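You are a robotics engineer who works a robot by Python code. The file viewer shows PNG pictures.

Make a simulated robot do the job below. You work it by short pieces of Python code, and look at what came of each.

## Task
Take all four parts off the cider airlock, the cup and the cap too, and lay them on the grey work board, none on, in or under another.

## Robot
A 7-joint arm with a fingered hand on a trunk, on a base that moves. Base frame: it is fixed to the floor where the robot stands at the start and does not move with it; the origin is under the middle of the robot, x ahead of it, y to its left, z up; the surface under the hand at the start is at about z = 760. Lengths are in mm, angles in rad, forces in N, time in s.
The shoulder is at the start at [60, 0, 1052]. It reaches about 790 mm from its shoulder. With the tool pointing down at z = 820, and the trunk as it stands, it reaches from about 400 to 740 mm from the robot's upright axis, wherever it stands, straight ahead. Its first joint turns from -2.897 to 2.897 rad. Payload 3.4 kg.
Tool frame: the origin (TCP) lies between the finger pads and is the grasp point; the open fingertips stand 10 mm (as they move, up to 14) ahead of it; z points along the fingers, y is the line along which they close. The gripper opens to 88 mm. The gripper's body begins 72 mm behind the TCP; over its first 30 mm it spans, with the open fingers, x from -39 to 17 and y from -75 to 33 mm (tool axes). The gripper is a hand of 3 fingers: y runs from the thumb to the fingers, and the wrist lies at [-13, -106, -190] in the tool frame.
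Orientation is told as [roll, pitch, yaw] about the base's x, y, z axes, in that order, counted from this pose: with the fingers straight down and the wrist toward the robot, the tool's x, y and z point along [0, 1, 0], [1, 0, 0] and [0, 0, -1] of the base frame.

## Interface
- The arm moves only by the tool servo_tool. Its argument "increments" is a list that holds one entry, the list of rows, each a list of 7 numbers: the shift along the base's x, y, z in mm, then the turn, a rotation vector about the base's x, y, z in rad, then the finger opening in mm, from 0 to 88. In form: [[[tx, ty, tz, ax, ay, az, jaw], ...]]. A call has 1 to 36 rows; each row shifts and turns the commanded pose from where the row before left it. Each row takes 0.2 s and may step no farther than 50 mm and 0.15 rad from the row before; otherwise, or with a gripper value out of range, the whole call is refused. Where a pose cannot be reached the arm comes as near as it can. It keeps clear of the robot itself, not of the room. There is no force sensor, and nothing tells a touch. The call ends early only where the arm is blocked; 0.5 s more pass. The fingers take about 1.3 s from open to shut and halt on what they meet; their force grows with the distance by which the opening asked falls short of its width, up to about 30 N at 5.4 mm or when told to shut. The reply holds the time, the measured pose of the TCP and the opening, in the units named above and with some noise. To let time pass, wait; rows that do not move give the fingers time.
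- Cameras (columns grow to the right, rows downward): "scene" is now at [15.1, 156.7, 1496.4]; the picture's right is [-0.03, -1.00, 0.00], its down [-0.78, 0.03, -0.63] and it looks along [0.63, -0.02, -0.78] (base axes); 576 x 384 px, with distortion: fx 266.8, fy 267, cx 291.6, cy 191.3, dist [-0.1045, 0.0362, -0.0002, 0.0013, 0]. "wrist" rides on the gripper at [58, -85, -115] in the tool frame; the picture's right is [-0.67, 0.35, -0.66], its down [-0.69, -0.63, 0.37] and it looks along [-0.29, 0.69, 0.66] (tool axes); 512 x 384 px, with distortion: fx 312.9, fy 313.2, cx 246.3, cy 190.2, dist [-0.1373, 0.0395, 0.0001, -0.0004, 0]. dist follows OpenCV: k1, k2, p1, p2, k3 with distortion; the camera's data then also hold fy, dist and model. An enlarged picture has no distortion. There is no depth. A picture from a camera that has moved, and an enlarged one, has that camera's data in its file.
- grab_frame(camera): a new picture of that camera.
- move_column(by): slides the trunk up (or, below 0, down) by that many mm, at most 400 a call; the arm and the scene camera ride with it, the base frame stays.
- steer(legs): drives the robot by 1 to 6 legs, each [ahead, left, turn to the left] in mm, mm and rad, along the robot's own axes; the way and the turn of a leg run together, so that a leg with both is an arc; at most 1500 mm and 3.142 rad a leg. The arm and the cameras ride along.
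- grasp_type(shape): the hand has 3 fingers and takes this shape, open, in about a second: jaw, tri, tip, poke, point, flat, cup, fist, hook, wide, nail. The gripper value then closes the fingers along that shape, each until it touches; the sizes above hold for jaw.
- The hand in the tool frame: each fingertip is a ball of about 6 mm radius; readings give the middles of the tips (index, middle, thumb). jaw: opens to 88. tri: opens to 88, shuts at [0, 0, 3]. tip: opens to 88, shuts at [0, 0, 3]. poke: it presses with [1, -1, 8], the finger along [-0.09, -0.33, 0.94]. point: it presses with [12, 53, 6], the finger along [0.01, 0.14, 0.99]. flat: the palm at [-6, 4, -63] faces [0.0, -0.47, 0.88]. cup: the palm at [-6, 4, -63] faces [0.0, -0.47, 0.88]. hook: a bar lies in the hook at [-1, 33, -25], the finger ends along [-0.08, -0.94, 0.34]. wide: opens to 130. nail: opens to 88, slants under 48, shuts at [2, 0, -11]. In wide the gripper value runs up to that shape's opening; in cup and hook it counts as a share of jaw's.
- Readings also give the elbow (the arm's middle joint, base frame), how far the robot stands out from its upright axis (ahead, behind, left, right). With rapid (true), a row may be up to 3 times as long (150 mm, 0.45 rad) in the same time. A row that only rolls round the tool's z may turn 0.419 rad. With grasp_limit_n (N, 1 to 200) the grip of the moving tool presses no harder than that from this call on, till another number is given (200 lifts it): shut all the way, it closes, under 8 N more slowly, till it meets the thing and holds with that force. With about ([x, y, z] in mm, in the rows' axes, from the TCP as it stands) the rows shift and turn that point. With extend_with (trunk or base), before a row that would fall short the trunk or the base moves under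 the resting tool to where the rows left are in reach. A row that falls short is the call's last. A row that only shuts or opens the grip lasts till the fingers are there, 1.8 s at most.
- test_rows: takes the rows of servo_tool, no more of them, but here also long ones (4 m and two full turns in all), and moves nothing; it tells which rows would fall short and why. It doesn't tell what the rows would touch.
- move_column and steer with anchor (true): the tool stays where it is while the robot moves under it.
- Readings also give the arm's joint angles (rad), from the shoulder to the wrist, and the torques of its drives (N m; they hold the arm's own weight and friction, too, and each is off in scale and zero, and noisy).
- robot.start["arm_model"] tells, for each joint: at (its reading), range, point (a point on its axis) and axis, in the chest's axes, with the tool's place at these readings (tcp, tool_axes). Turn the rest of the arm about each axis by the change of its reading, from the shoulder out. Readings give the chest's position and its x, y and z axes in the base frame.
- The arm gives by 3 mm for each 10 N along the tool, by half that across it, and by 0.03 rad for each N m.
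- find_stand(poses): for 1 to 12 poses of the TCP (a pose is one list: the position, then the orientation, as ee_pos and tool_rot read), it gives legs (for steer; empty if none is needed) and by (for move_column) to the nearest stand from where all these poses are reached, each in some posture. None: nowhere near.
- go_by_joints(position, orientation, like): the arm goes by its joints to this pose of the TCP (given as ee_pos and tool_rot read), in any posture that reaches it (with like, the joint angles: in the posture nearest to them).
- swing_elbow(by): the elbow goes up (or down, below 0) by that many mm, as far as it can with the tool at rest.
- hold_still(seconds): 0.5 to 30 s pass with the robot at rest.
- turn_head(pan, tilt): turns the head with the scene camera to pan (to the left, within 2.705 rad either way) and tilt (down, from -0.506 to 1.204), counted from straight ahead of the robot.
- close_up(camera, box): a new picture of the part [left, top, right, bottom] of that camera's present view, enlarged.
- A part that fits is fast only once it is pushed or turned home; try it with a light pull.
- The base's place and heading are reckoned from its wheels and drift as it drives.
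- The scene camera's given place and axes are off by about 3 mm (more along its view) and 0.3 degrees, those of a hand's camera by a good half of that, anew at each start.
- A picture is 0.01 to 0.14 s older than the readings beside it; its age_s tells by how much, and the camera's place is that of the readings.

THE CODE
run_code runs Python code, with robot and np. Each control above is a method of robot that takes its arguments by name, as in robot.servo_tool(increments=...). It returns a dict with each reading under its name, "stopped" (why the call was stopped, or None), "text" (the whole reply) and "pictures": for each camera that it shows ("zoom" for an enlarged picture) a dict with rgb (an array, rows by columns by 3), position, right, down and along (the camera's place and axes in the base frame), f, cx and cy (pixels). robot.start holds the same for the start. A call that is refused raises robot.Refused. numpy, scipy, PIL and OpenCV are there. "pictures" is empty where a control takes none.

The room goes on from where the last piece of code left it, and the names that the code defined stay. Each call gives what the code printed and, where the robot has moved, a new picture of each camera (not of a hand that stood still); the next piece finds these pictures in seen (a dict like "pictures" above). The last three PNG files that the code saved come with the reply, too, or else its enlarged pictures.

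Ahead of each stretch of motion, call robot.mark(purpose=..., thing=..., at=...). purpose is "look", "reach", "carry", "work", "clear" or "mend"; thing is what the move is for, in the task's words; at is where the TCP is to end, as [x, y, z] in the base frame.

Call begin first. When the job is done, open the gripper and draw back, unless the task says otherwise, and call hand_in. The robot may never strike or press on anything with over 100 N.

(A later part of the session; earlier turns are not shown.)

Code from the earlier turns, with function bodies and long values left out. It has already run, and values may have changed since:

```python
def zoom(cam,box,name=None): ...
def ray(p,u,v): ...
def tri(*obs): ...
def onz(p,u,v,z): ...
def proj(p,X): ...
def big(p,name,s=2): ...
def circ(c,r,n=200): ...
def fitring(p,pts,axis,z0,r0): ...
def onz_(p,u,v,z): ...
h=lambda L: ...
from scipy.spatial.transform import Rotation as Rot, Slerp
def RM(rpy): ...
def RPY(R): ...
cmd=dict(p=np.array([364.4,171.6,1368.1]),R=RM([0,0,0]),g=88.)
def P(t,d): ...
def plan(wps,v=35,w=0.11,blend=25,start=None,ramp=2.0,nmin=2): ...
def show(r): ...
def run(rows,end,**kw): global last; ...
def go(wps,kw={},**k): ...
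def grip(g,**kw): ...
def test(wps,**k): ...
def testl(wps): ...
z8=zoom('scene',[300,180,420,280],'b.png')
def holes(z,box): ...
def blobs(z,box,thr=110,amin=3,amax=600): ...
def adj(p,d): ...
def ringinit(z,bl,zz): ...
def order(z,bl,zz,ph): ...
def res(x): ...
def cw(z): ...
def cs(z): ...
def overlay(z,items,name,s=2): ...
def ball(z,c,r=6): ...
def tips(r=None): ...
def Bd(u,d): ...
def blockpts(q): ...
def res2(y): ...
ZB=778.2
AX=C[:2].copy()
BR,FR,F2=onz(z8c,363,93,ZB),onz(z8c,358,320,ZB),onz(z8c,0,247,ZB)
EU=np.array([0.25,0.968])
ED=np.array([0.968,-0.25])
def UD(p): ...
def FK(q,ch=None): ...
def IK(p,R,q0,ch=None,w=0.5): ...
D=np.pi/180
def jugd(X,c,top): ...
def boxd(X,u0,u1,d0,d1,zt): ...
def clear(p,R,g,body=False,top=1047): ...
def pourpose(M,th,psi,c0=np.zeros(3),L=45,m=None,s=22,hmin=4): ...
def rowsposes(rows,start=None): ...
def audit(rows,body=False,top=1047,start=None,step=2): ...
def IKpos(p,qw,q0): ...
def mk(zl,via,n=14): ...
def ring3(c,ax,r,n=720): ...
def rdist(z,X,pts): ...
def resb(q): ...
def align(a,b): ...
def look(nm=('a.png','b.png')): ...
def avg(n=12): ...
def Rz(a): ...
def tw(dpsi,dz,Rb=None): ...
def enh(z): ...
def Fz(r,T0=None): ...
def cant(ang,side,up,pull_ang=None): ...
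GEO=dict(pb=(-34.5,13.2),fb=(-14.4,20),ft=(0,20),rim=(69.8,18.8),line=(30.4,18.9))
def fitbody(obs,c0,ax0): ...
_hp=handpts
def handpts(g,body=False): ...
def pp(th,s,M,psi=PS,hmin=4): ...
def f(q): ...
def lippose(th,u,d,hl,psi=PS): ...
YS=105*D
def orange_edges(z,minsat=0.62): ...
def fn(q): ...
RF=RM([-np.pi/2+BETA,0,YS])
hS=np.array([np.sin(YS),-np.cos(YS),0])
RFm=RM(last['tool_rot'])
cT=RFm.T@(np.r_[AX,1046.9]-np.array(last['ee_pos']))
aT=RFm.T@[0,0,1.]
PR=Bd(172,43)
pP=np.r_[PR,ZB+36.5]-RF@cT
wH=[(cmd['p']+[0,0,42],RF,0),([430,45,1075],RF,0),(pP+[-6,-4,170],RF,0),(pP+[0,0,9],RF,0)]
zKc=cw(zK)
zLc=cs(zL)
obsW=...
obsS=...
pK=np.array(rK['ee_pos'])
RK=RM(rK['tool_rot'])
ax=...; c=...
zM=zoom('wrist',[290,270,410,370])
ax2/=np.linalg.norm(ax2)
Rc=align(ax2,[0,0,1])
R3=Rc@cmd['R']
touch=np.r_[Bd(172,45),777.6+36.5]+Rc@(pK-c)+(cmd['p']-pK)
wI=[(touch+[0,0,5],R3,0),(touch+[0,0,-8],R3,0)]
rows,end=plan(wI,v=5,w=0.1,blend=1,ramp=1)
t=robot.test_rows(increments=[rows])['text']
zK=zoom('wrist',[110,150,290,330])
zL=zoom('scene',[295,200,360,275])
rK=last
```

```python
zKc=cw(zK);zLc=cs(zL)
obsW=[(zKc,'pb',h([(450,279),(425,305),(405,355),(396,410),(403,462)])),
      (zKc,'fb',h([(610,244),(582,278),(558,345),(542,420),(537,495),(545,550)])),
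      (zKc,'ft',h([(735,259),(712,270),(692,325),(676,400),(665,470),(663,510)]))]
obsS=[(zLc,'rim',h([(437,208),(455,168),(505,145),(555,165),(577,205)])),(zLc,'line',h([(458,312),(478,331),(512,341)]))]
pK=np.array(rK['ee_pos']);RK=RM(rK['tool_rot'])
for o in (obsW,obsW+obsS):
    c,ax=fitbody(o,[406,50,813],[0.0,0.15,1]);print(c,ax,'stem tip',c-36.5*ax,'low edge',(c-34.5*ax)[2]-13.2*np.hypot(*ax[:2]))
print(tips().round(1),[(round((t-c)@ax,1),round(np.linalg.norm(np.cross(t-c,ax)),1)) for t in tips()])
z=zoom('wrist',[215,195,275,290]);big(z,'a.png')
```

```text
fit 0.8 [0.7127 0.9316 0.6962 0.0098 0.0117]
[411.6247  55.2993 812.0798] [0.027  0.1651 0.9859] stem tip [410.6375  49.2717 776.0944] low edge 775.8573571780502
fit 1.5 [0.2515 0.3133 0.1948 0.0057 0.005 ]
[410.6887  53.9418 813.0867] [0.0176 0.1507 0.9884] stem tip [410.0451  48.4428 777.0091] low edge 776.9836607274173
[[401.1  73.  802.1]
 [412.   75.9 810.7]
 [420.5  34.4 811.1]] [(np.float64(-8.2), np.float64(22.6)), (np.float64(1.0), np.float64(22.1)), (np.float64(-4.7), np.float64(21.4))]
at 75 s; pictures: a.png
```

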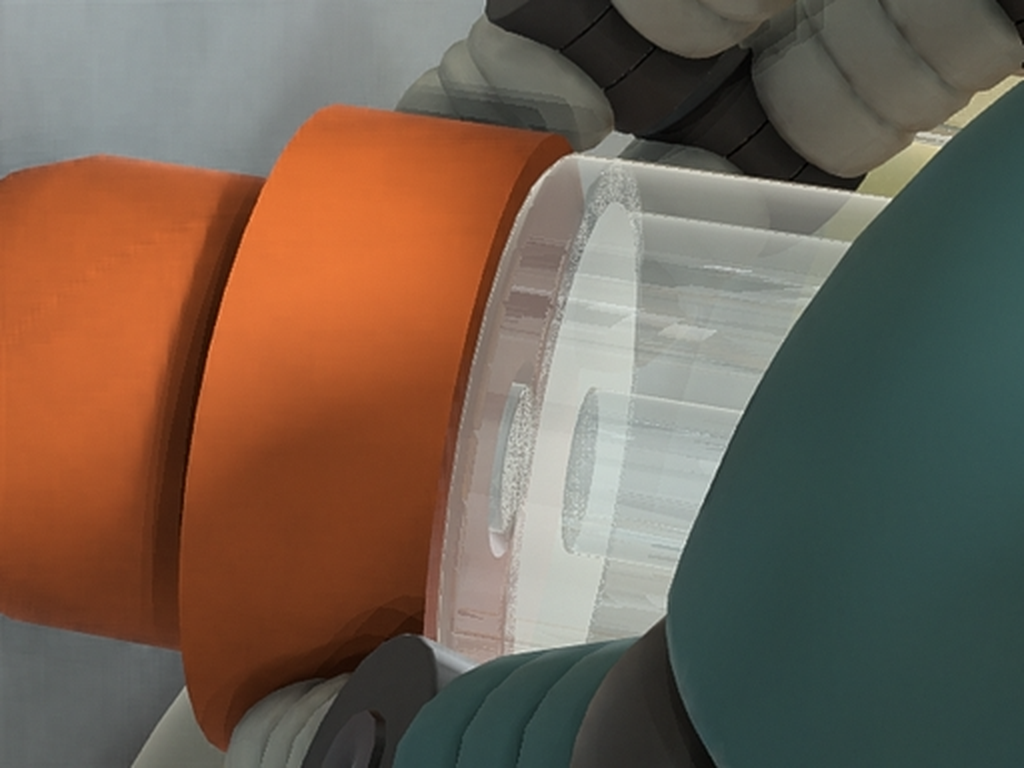

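```python
tip=c-36.5*ax
rv=Rot.from_matrix(align(ax,[0,0,1])).as_rotvec();rv*=1.15;Rc=Rot.from_rotvec(rv).as_matrix()
newp=cmd['p']+(tip+Rc@(pK-tip)-pK)+[0,0,-2.5];print(newp-cmd['p'],np.degrees(rv))
r=go([(newp,Rc@cmd['R'],0)],v=3,w=0.06,ramp=1);print(Fz(r),np.array(r['ee_pos'])-cmd['p'])
zK=zoom('wrist',[110,150,290,330]);big(zK,'a.png');zL=zoom('scene',[295,200,360,275]);big(zL,'b.png');rK=last
z=zoom('wrist',[215,195,275,290]);big(z,'c.png')
```

```text
[-0.6236 -5.3283 -2.3688] [ 9.9653 -1.1662  0.    ]
{'stopped': None, 'time': 76.3, 'ee_pos': [406.8, 46.3, 805.2], 'tool_rot': [-0.725, -0.129, 1.842], 'opening': 25.0, 'joint angles': [0.387, 0.663, 0.014, 2.257, -1.688, -1.033, -0.614], 'joint torques': [1.42, -4.45, -1.73, -1.04, 0.06, 1.79, 0.3], 'elbow': [235.1, -68.6, 1234.3], 'chest position': [-2.5, -0.2, 1052.8], 'fingertips': [[4.0, 22.2, 2.9], [-10.8, 19.9, 3.2], [-4.3, -22.3, 1.4]]}
[  2.4  -1.7 -13.5] [-0.0149  1.1126  3.8415]
at 76 s; pictures: scene, wrist, a.png, b.png, c.png
```

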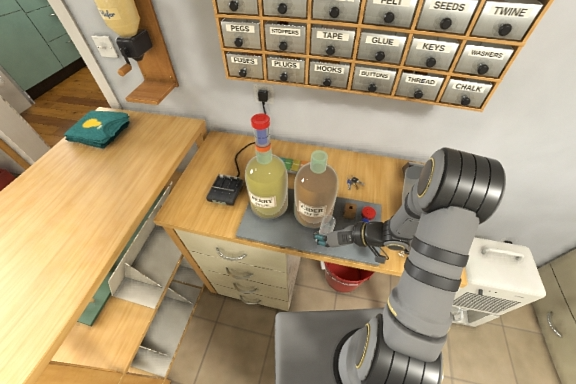

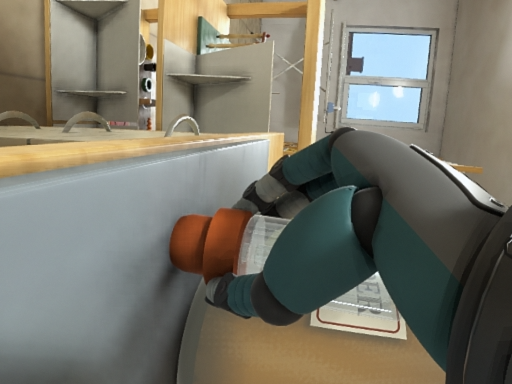

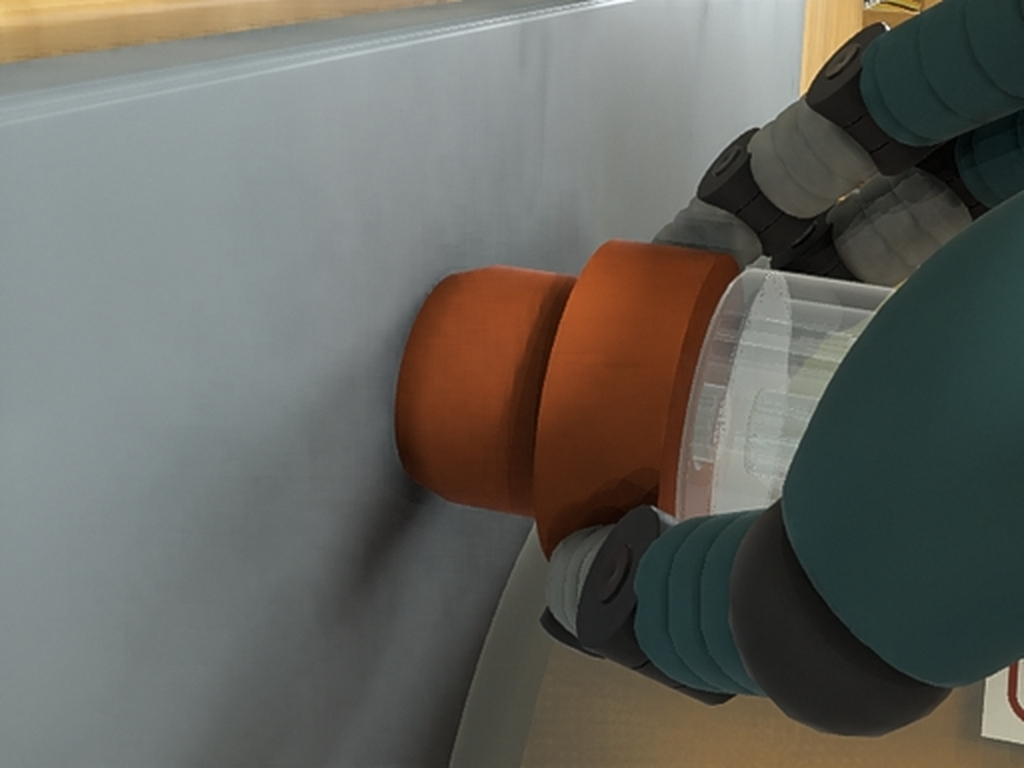

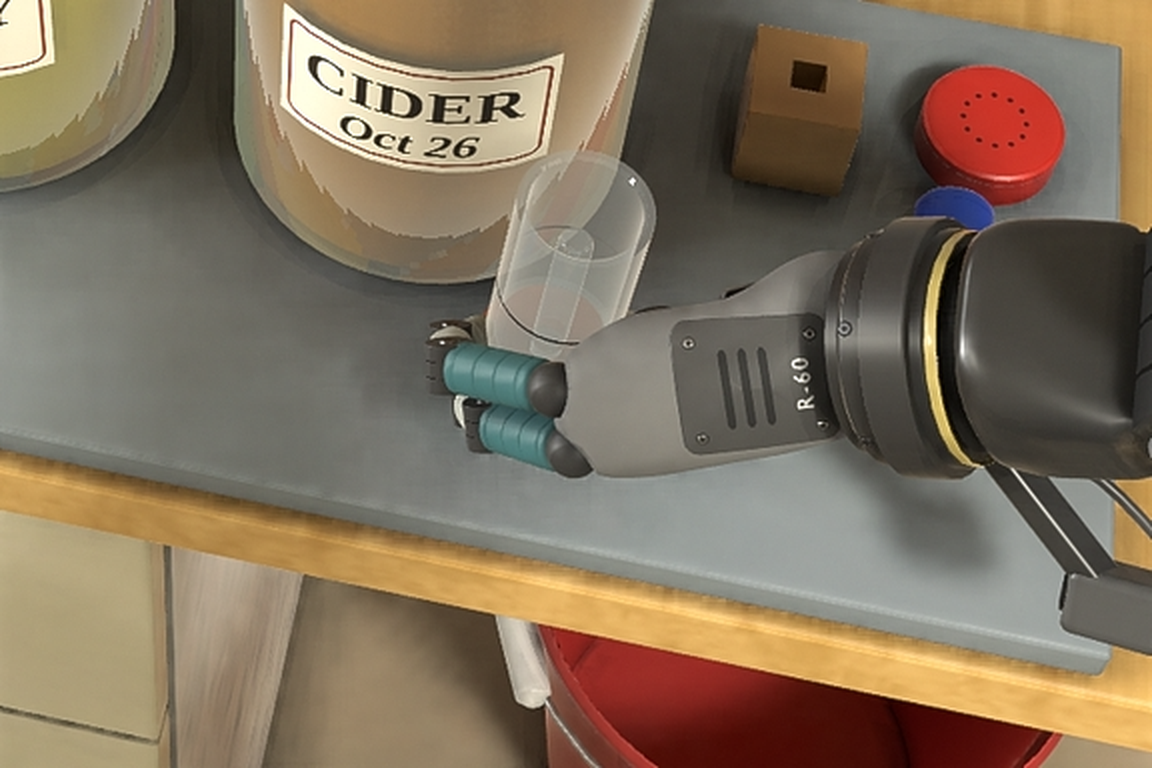

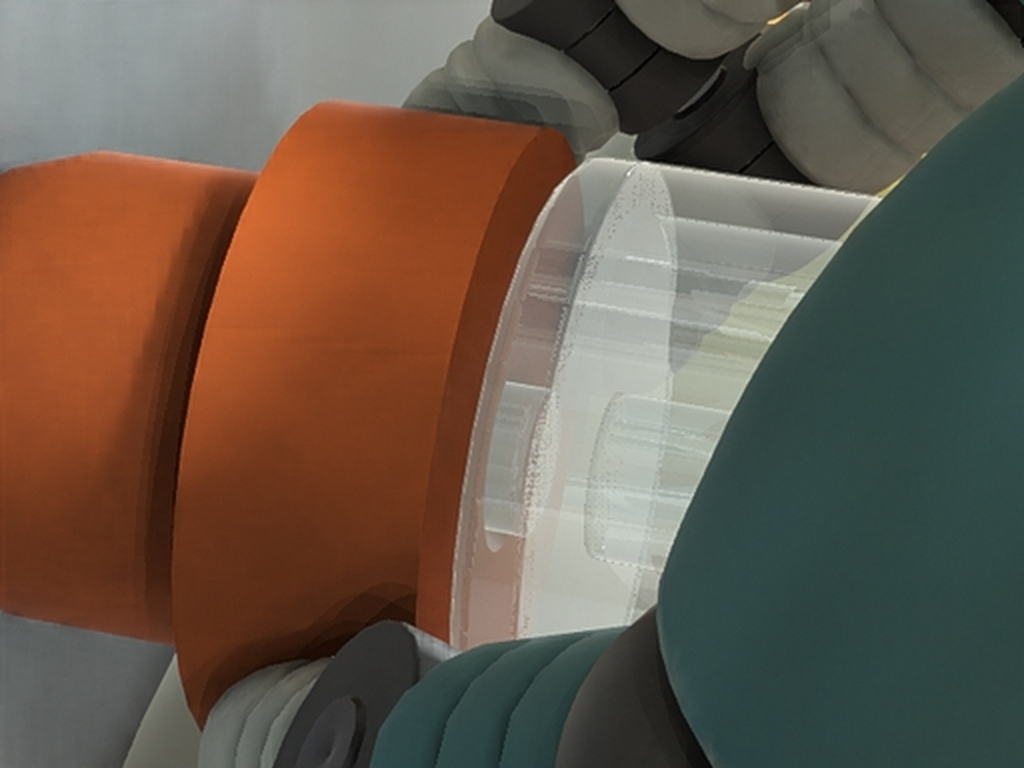

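```python
zKc=cw(zK);zLc=cs(zL)
obsW=[(zKc,'pb',h([(448,277),(423,303),(403,355),(394,410),(401,460)])),
      (zKc,'fb',h([(608,242),(579,277),(555,345),(539,420),(533,490),(540,540)])),
      (zKc,'ft',h([(708,262),(690,310),(673,390),(661,460),(659,500)]))]
GEO['rim2']=(72,18.8);GEO['line2']=(32.6,18.9)
obsS=[(zLc,'rim2',h([(516,200),(540,163),(588,150),(635,172),(657,215)])),(zLc,'line2',h([(499,295),(512,322),(540,339),(575,345)]))]
c,ax=fitbody(obsW+obsS,[409,48,812],[0,0,1]);print(c,ax,UD(c));cB=c.copy()
Rc=Rot.from_rotvec(-rv*0.35).as_matrix()
go([(cmd['p']+[0,0,4],Rc@cmd['R'],0)],v=4,w=0.07,ramp=1,nmin=1)
robot.mark(purpose='clear',thing='bung of the cider airlock',at=[float(v) for v in cmd['p']])
grip(62)
zK=zoom('wrist',[110,150,290,330]);big(zK,'a.png');zL=zoom('scene',[295,200,360,275]);big(zL,'b.png');rK=last
```

```text
fit 4.4 [0.2587 0.3148 0.1468 0.006  0.005 ]
[408.4791  46.2762 811.9037] [-0.003  -0.0413  0.9991] [168.  45.]
{'stopped': None, 'time': 77.1, 'ee_pos': [409.1, 45.5, 807.2], 'tool_rot': [-0.709, -0.076, 1.843], 'opening': 25.2, 'joint angles': [0.36, 0.618, 0.012, 2.276, -1.684, -0.979, -0.6], 'joint torques': [1.05, -6.55, -1.59, -0.51, -0.17, 1.06, 0.33], 'elbow': [228.6, -63.2, 1243.9], 'chest position': [-1.1, 0.7, 1052.0], 'fingertips': [[4.0, 22.2, 2.9], [-10.3, 19.2, 3.3], [-1.4, -22.0, 1.7]]}
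{'stopped': None, 'time': 78.6, 'ee_pos': [408.4, 45.4, 805.0], 'tool_rot': [-0.706, -0.075, 1.841], 'opening': 60.3, 'joint angles': [0.361, 0.625, 0.012, 2.274, -1.684, -0.976, -0.6], 'joint torques': [0.42, -8.66, 0.36, -1.51, 0.14, -0.5, 0.1], 'elbow': [230.2, -66.2, 1247.6], 'chest position': [-0.8, 0.4, 1052.1], 'fingertips': [[3.7, 36.6, 3.5], [-9.3, 37.7, 3.2], [-0.6, -38.5, 2.4]]}
at 79 s; pictures: scene, wrist, a.png, b.png
```

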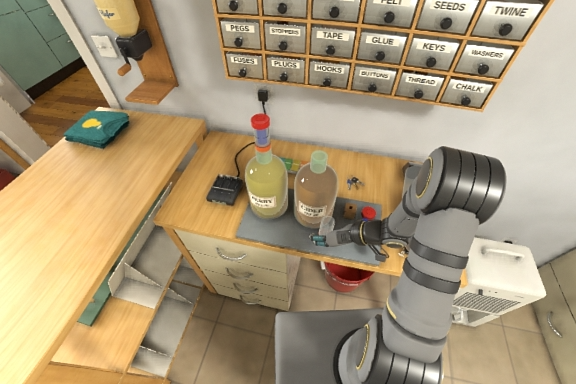

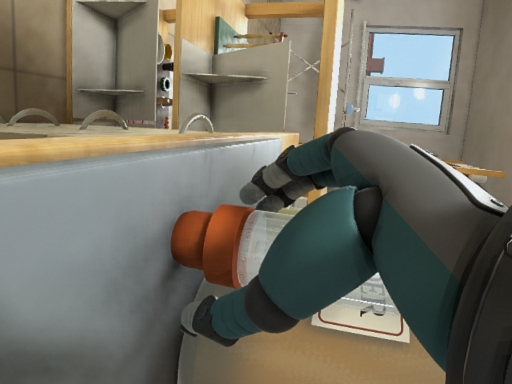

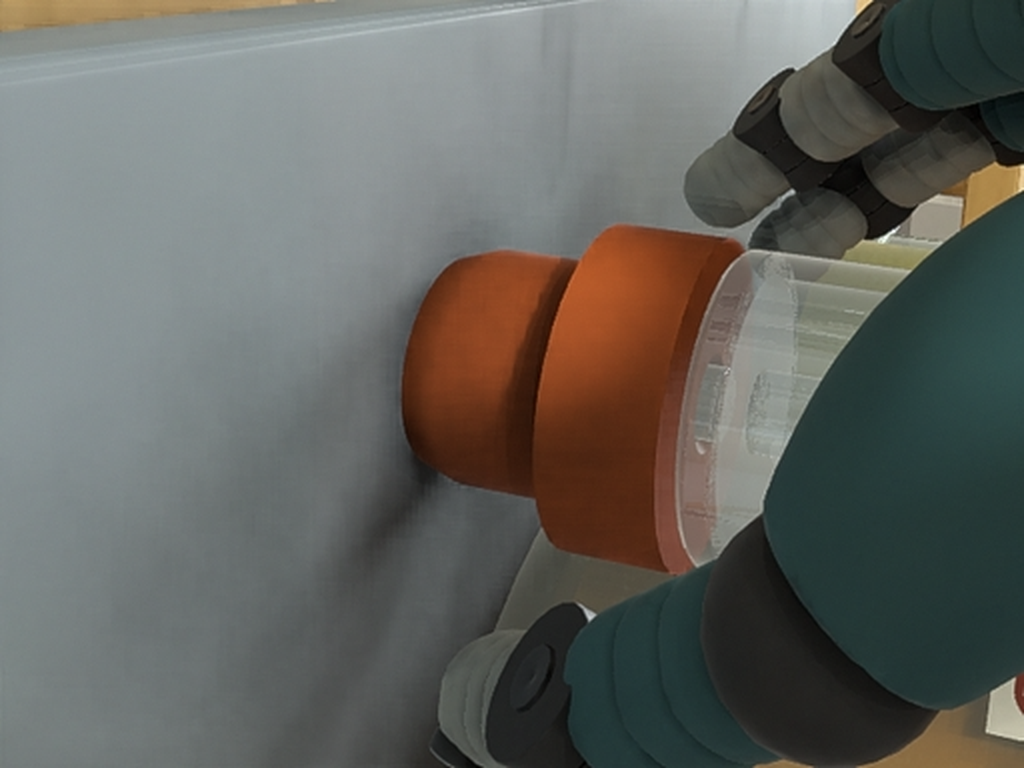

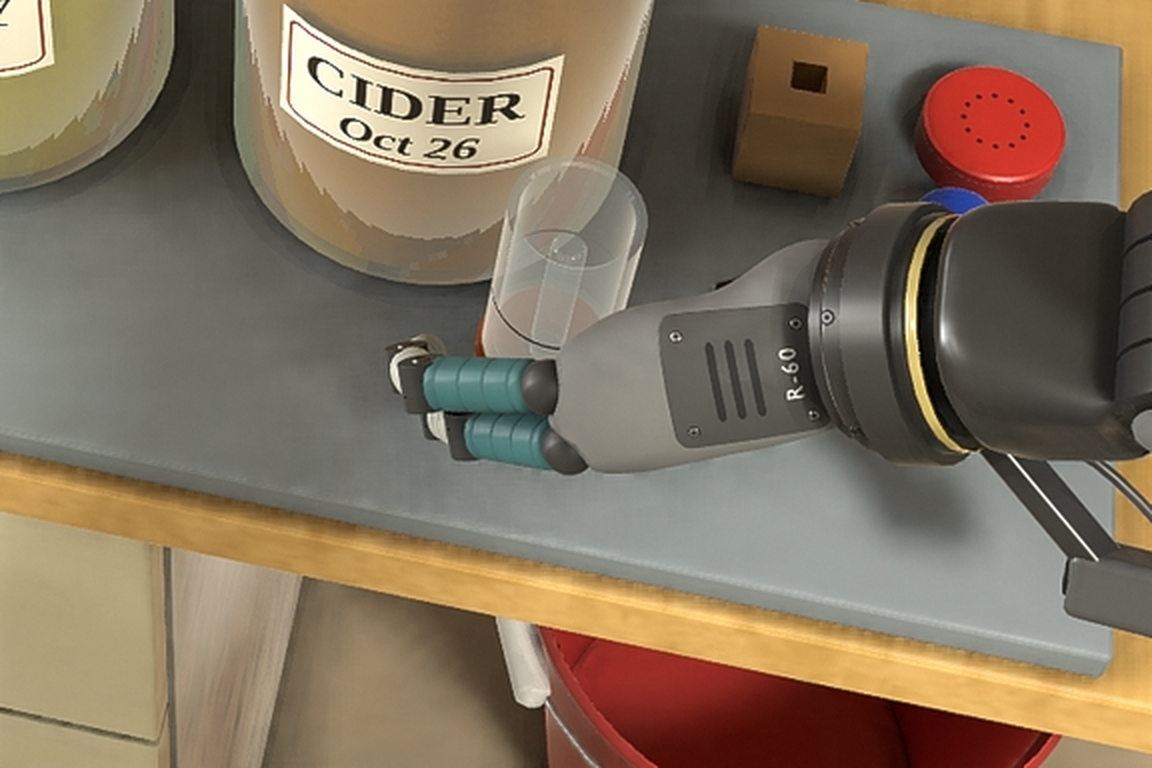

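```python
zKc=cw(zK);zLc=cs(zL)
obsW=[(zKc,'pb',h([(458,258),(432,285),(412,330),(402,385),(410,445)])),
      (zKc,'fb',h([(618,225),(590,245),(562,305),(542,375),(532,450),(538,520)])),
      (zKc,'ft',h([(722,238),(697,275),(675,345),(660,420),(653,490),(660,550)]))]
obsS=[(zLc,'rim2',h([(507,208),(530,172),(578,158),(625,178),(648,222)])),(zLc,'line2',h([(493,300),(506,327),(535,345),(560,350)]))]
c,ax=fitbody(obsW+obsS,[409,48,812],[0,0,1]);print(c,ax,UD(c));cB=c.copy()
B2=11*D;RB=RM([-np.pi/2+B2,0,YS]);pB=np.r_[(c+38*ax)[:2],850]-0.5*hS
wJ=[(cmd['p']+[-1,0,14],RM([-np.pi/2+33*D,-0.03,YS]),64),(pB,RB,58)]
rows,end=plan(wJ,v=12,w=0.125,blend=8,ramp=1.5);audit(rows,False,top=1032);t=robot.test_rows(increments=[rows])['text'];print(len(rows),t)
robot.mark(purpose='reach',thing='body of the cider airlock',at=[float(v) for v in pB])
if t.startswith('every'): run(rows,end);print(pB,tips().round(1))
zs=zoom('scene',[295,200,360,275]);zw=zoom('wrist',[80,110,330,360])
it=[(ring3(c,ax,20,70),(255,255,0)),(ring3(c+32.6*ax,ax,18.9,70),(0,255,255)),(ring3(c+72*ax,ax,18.8,70),(0,255,255))]
overlay(cs(zs),it+[(ball(cs(zs),t),(0,255,0)) for t in tips()],'a.png');overlay(cw(zw),it+[(ball(cw(zw),t),(0,255,0)) for t in tips()],'b.png')
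```

```text
fit 2.9 [0.3191 0.3754 0.2168 0.008  0.0053]
[409.7457  46.3439 812.644 ] [-0.0396 -0.006   0.9992] [169.  46.]
i p ['jug', 'perry', 'blk', 'cap', 'vac', 'brd'] wdist
[[  0 407  45 807  28 118  70  98  37  18 299]
 [  2 406  45 819  30 119  70 101  42  30 277]
 [  4 407  46 837  30 120  73 109  50  20 269]
 [  6 408  46 850  30 121  77 115  55  12 271]]
7 every row is in reach
fingertips at the last pose, as now bent (base frame): [[401.0, 82.0, 844.0], [404.0, 83.0, 857.0], [421.0, 10.0, 848.0]]
{'stopped': None, 'time': 80.5, 'ee_pos': [408.7, 45.6, 848.0], 'tool_rot': [-1.377, 0.001, 1.83], 'opening': 56.4, 'joint angles': [0.571, 0.791, 0.073, 2.414, -1.421, -1.374, -1.522], 'joint torques': [0.84, -7.75, 0.81, -0.38, -0.06, -0.72, 0.07], 'elbow': [236.4, -110.0, 1209.2], 'chest position': [-0.8, 0.3, 1052.1], 'fingertips': [[4.4, 35.0, 2.9], [-9.2, 36.2, 3.1], [0.0, -35.8, 2.2]]}
[407.7567  45.9864 850.    ] [[401.7  79.9 843.1]
 [404.1  81.8 856.4]
 [420.   11.5 847.6]]
at 80 s; pictures: scene, wrist, a.png, b.png
```

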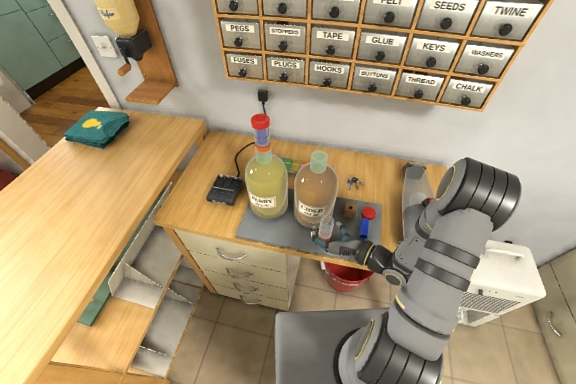

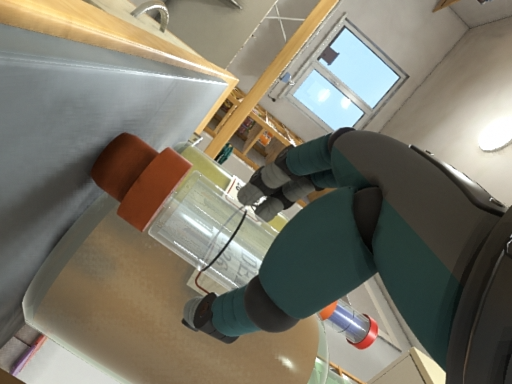

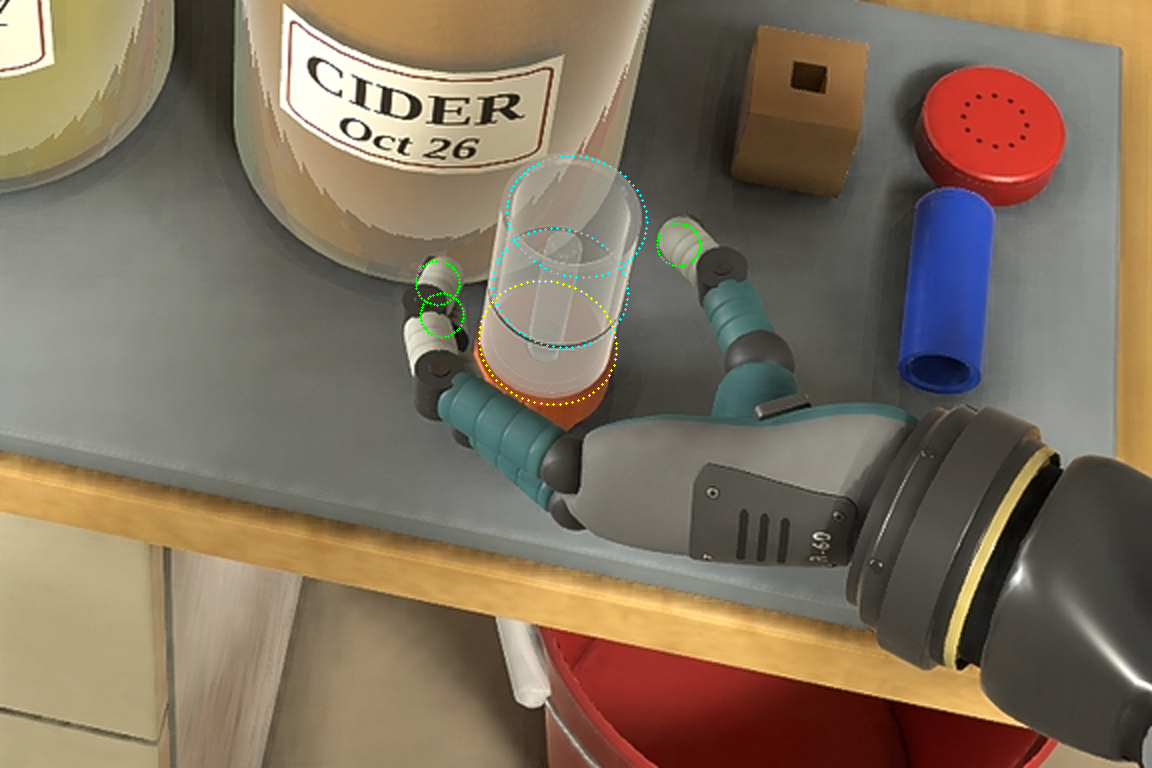

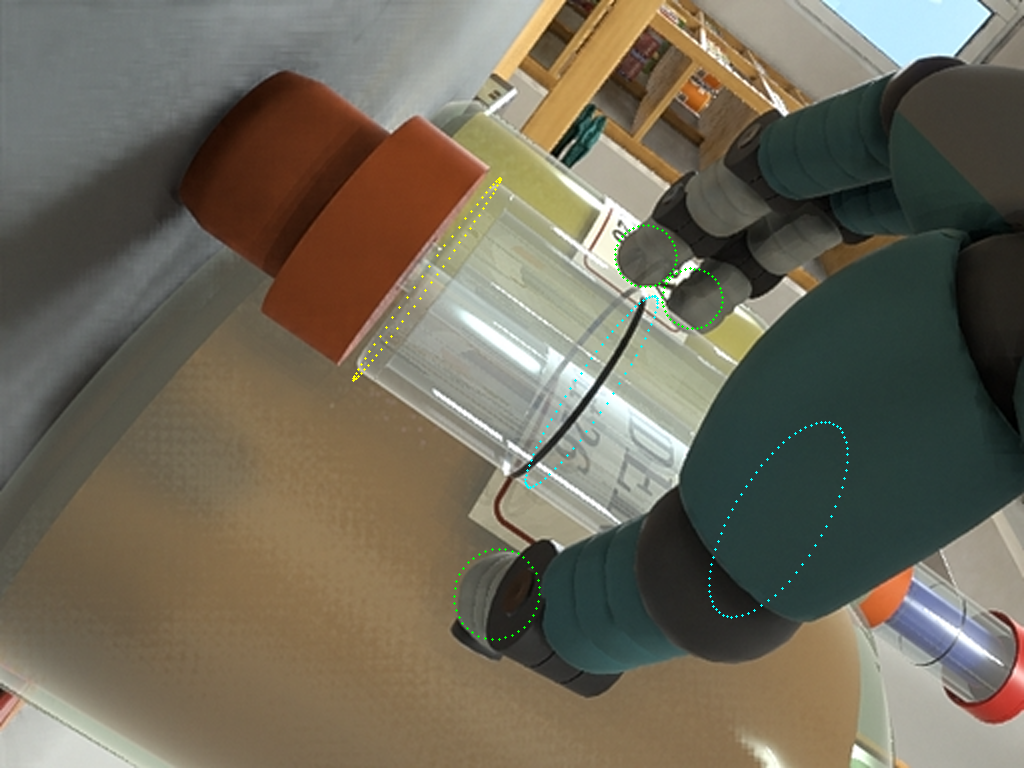

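```python
grip(0,grasp_limit_n=12)
robot.mark(purpose='work',thing='body of the cider airlock, drawn out of the bung',at=[float(v) for v in pB+[0,0,48]])
go([(pB+[0,0,10],RB,0)],v=4,ramp=1.2)
zK=zoom('wrist',[50,90,300,340]);big(zK,'a.png');zL=zoom('scene',[295,200,360,275]);big(zL,'b.png');rK=last
```

```text
{'stopped': None, 'time': 82.1, 'ee_pos': [408.7, 45.8, 847.9], 'tool_rot': [-1.377, -0.001, 1.832], 'opening': 32.1, 'joint angles': [0.571, 0.792, 0.073, 2.414, -1.421, -1.375, -1.522], 'joint torques': [0.3, -8.33, 0.56, -0.33, -0.03, -0.65, 0.09], 'elbow': [238.2, -113.1, 1211.4], 'chest position': [-0.9, 0.3, 1052.1], 'fingertips': [[5.8, 22.0, 2.8], [-9.1, 21.7, 3.5], [0.3, -22.5, 2.3]]}
{'stopped': None, 'time': 83.3, 'ee_pos': [408.8, 46.3, 860.1], 'tool_rot': [-1.377, -0.001, 1.832], 'opening': 32.1, 'joint angles': [0.571, 0.75, 0.077, 2.433, -1.421, -1.372, -1.499], 'joint torques': [0.5, -8.65, 0.83, -0.11, -0.05, -0.78, 0.14], 'elbow': [231.0, -106.3, 1221.2], 'chest position': [-0.9, 0.3, 1052.1], 'fingertips': [[5.4, 21.0, 3.4], [-9.6, 21.4, 2.9], [0.3, -22.5, 2.3]]}
at 83 s; pictures: scene, wrist, a.png, b.png
```

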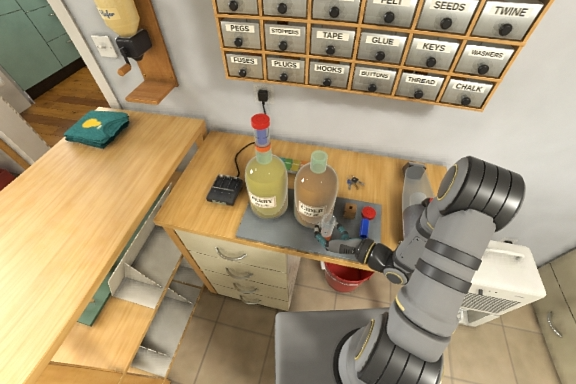

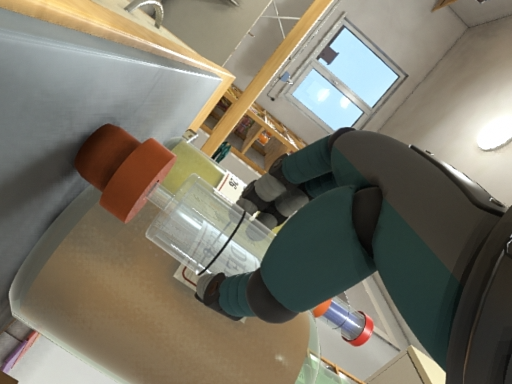

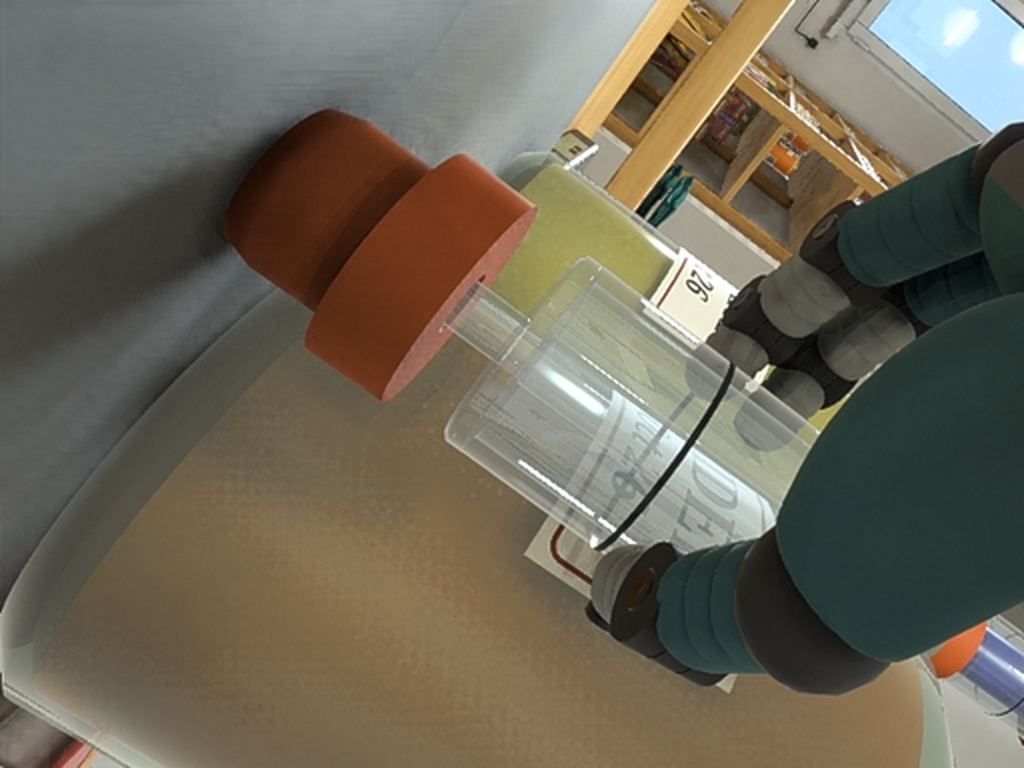

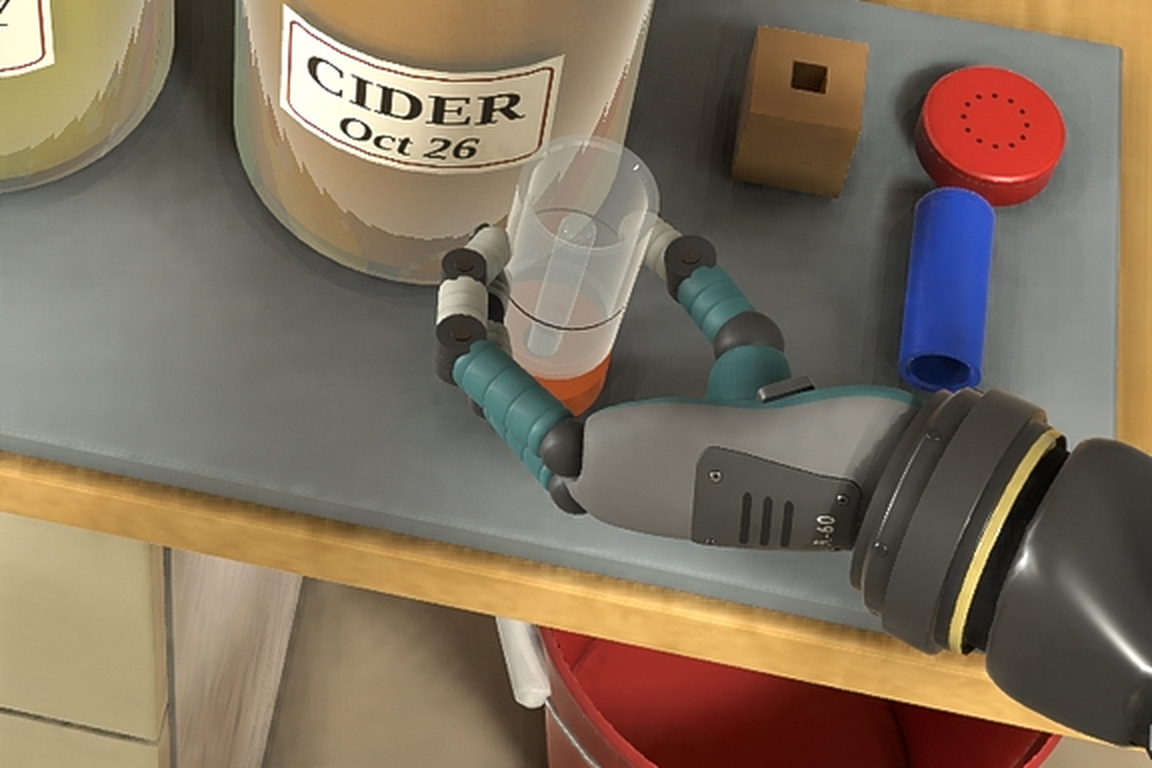

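```python
zLc=cs(zL);zKc=cw(zK);pK=np.array(rK['ee_pos']);RK=RM(rK['tool_rot'])
def toolpt(u,v,xt):
    o,d=ray(zLc,u/2-.25,v/2-.25);n=RK[:,0];t=((pK+xt*n-o)@n)/(d@n);return (RK.T@(o+t*d-pK)).round(1)
for nm,(u,v,xt) in dict(tip=(490,245,-9),dip=(465,262,-16),pip=(462,333,-18),mcp=(565,448,-13),ttip=(655,237,0),tip_=(690,257,-8),tmcp=(748,340,0)).items(): print(nm,toolpt(u,v,xt))
for z,pts in ((zLc,h([(236,60),(234,110),(645,40),(628,130)])),(cs(z8),[(36,30),(35,100),(197,30),(186,105)])):
    for u,v in pts:
        o,d=ray(z,u,v);n=np.array([-d[1],d[0]]);n/=np.linalg.norm(n);t=((AX-o[:2])@d[:2])/(d[:2]@d[:2]);print('jug r',round((AX-o[:2])@n,1),round(o[2]+t*d[2]))
print('cup',UD(onz(zLc,470,186,ZB+12)),UD(onz(zLc,477,104,ZB+12)),'bung',UD(cB))
GEO['bot']=(0,18.9)
obsW=[(zKc,'line',h([(735,365),(715,410),(675,465),(630,520),(596,548)])),(zKc,'bot',h([(585,258),(540,300),(490,365),(447,430)]))]
obsS=[(zLc,'rim',h([(519,188),(545,147),(590,136),(638,155),(660,200)])),(zLc,'line',h([(510,295),(535,319),(575,329),(610,320),(625,305)]))]
c,ax=fitbody(obsW+obsS,[409,46,825],[0,0,1]);cT=RK.T@(c-pK);aT=RK.T@ax;print(c,ax,cT,aT)
```

```text
tip [-9.  20.9  3.5]
dip [-16.   31.8  -6.1]
pip [-18.   41.9 -30.8]
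mcp [-13.   29.2 -70.6]
ttip [  0.  -26.4  -1. ]
tip_ [ -8.  -29.  -17.6]
tmcp [ -0.  -34.7 -43.4]
jug r -61.4 816
jug r -61.8 789
jug r 62.6 851
jug r 63.2 804
jug r -61.6 905
jug r -61.6 813
jug r 60.7 926
jug r 64.6 831
cup [53. 75.] [ 52. 135.] bung [169.  46.]
fit 1.0 [0.6818 0.4993 0.2595 0.0154 0.0109]
[410.2043  46.1526 822.8812] [-0.0288 -0.0447  0.9986] [36.2676 -0.5422  8.4616] [-0.9723 -0.0348 -0.2309]
at 83 s; pictures: none, as the robot has not moved
```

```python
mT=aT.copy();c0=cT+37.2*aT;print(c0)
def handpts(g,body=False):
    S=_hp(g,False)
    if body: S=np.vstack([S]+[[*(c0+l*mT),r] for l,r in ((18,22),(0,19),(-22,22),(-55,5),(-70,5))])
    return S
_cl=clear if 'clear0' not in globals() else clear0
clear0=_cl
def clear(p,R,g,body=False,top=1032):
    c=clear0(p,R,g,body,top);S=handpts(g,body);X=p+S[:,:3]@R.T;r=S[:,3]
    c['jug']+=5
    c['bung']=(np.hypot(np.maximum(np.hypot(*(X[:,:2]-cB[:2]).T)-20,0),np.maximum(X[:,2]-812.5,0))-r).min()
    q=X[:,:2]-FR[:2];u=q@EU;d=q@ED
    c['cup']=(np.sqrt(np.maximum(np.hypot(u-53,X[:,2]-ZB-12)-12,0)**2+np.maximum(0,np.maximum(75-d,d-135))**2)-r).min();return c
YL=55.5*D;hL=np.array([np.sin(YL),-np.cos(YL),0])
RL=RM([13*D,0,YL]);RL=align(RL@mT,hL)@RL;pL=np.r_[Bd(106,79),ZB+19]-RL@c0;print(pL,RPY(RL))
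wK=[(pB+[0,0,50],RB,0),(np.r_[Bd(125,62),903],RM([-48*D,0,92*D]),0),(np.r_[Bd(105,76),865],RM([-5*D,0,66*D]),0),(pL+[0,0,32],RL,0),(pL+[0,0,11],RL,0)]
st=dict(cmd);st['p']=pB+[0,0,50]
rowsK,endK=plan(wK[1:],v=22,w=0.125,blend=15,ramp=2,start=st);audit(rowsK,True,top=1032,start=st)
print(robot.test_rows(increments=[[[0,0,40,0,0,0,0]]+rowsK])['text'])
print({k:round(v) for k,v in clear(pL,RL,47,True).items()})
```

```text
[ 0.0963 -1.8351 -0.1293]
[426.612  -21.2287 797.0522] [ 0.2332 -0.0001  1.0034]
i p ['jug', 'perry', 'blk', 'cap', 'vac', 'brd', 'bung', 'cup'] wdist
[[  0 408  44 900  18 126  99 141  71  64  13  99 244]
 [  2 410  27 901  20 135  92 131  73  92  15  92 237]
 [  4 413   8 902  25 146  89 122  77 112  32  81 244]
 [  6 415  -4 897  28 150  86 115  87 107  42  79 260]
 [  8 418 -10 886  26 147  79 109  96  98  45  71 281]
 [ 10 420 -16 876  18 147  64  94 101  87  43  63 307]
 [ 12 422 -22 864  13 149  50  77  95  76  39  56 336]
 [ 14 425 -22 841  10 148  30  56  75  53  25  37 369]
 [ 16 427 -21 813   9 146  21  41  53  24  15  18 388]
 [ 17 427 -21 808   9 146  21  39  50  18  15  15 389]]
every row is in reach
fingertips at the last pose, as now bent (base frame): [[434.0, -1.0, 805.0], [447.0, -9.0, 801.0], [415.0, -41.0, 805.0]]
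{'jug': 9, 'perry': 146, 'blk': 21, 'cap': 38, 'vac': 42, 'brd': 7, 'bung': 15, 'cup': 7}
at 83 s; pictures: scene, wrist
```

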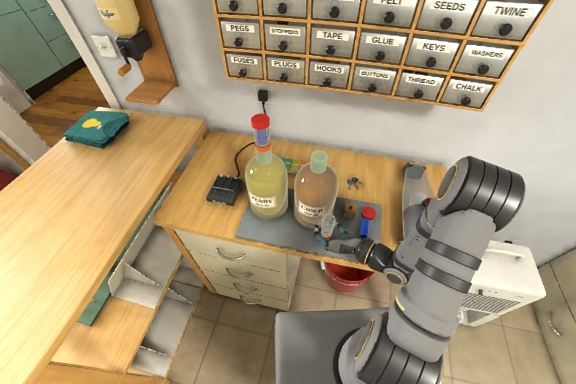

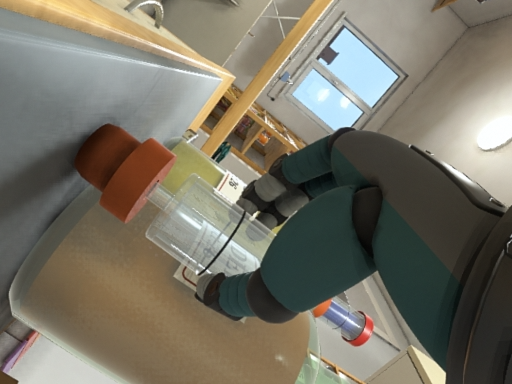

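```python
go([(pB+[-0.5,-0.8,50],RB,0)],v=7,ramp=1.5)
zK=zoom('wrist',[0,40,300,340]);big(zK,'a.png');rK=last
```

```text
{'stopped': None, 'time': 85.4, 'ee_pos': [407.3, 46.3, 897.0], 'tool_rot': [-1.377, 0.001, 1.832], 'opening': 32.2, 'joint angles': [0.574, 0.564, 0.082, 2.51, -1.435, -1.365, -1.388], 'joint torques': [0.62, -7.77, 0.63, -0.64, 0.01, -0.74, 0.15], 'elbow': [203.5, -88.7, 1256.5], 'chest position': [-0.9, 0.3, 1052.1], 'fingertips': [[5.4, 21.0, 3.4], [-9.6, 21.4, 2.9], [0.3, -22.5, 2.3]]}
at 85 s; pictures: scene, wrist, a.png
```

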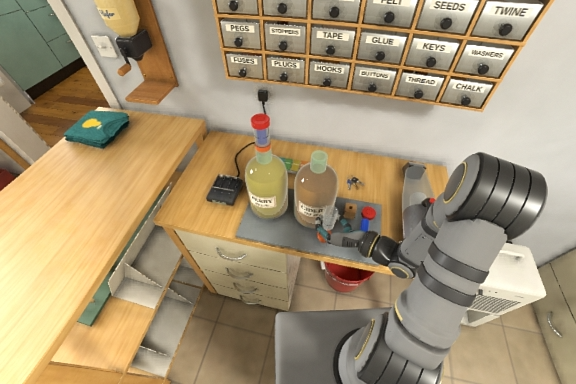

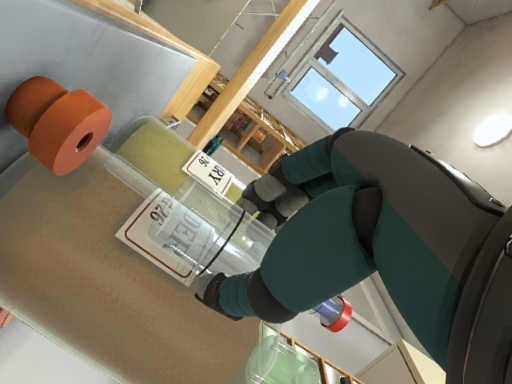

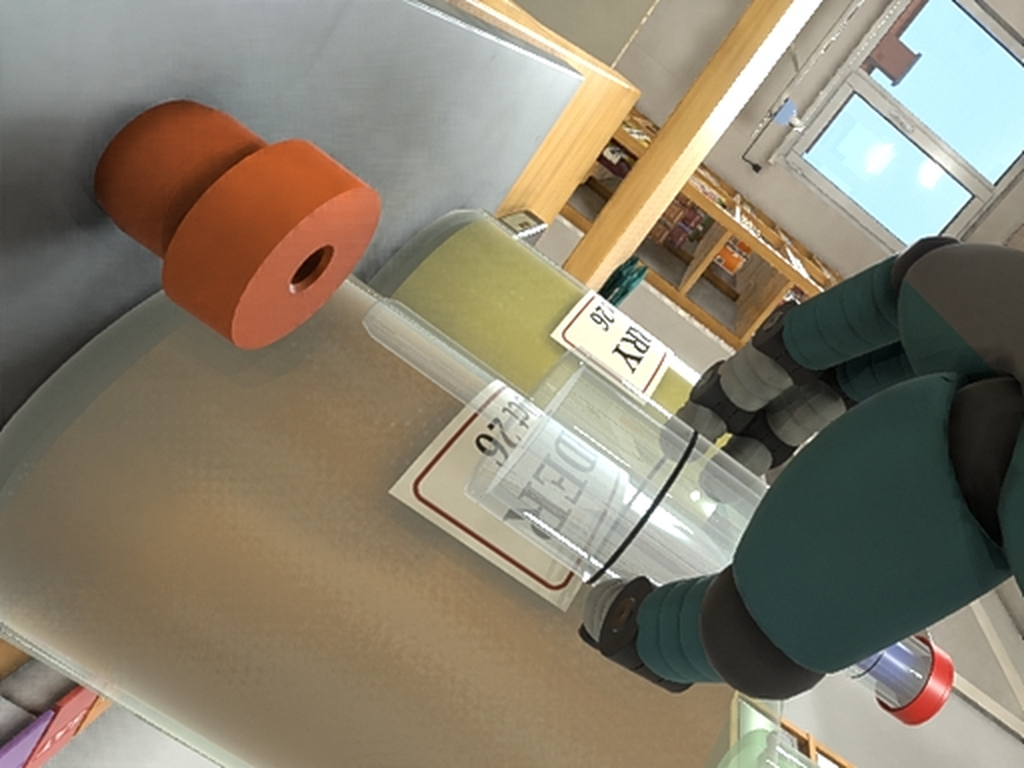

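```python
rowsK,endK=plan(wK[1:],v=22,w=0.125,blend=15,ramp=2);t=robot.test_rows(increments=[rowsK])['text'];print(t)
robot.mark(purpose='carry',thing='body of the cider airlock',at=[float(v) for v in pL])
if t.startswith('every'): run(rowsK,endK)
zK=zoom('wrist',[70,110,330,370]);big(zK,'a.png');zL=zoom('scene',[315,200,390,275]);big(zL,'b.png');rK=last
```

```text
every row is in reach
fingertips at the last pose, as now bent (base frame): [[434.0, 0.0, 805.0], [447.0, -8.0, 801.0], [415.0, -40.0, 805.0]]
{'stopped': None, 'time': 89.4, 'ee_pos': [429.0, -20.2, 806.4], 'tool_rot': [0.23, 0.002, 1.005], 'opening': 31.3, 'joint angles': [0.304, 0.677, -0.077, 1.899, -2.168, -0.929, 1.096], 'joint torques': [0.62, -10.1, 0.18, -2.58, 0.34, -0.3, 0.08], 'elbow': [240.4, -60.6, 1236.4], 'chest position': [-0.6, 0.3, 1052.1], 'fingertips': [[5.4, 21.0, 3.4], [-9.0, 20.5, 2.9], [0.3, -22.5, 2.3]]}
at 89 s; pictures: scene, wrist, a.png, b.png
```

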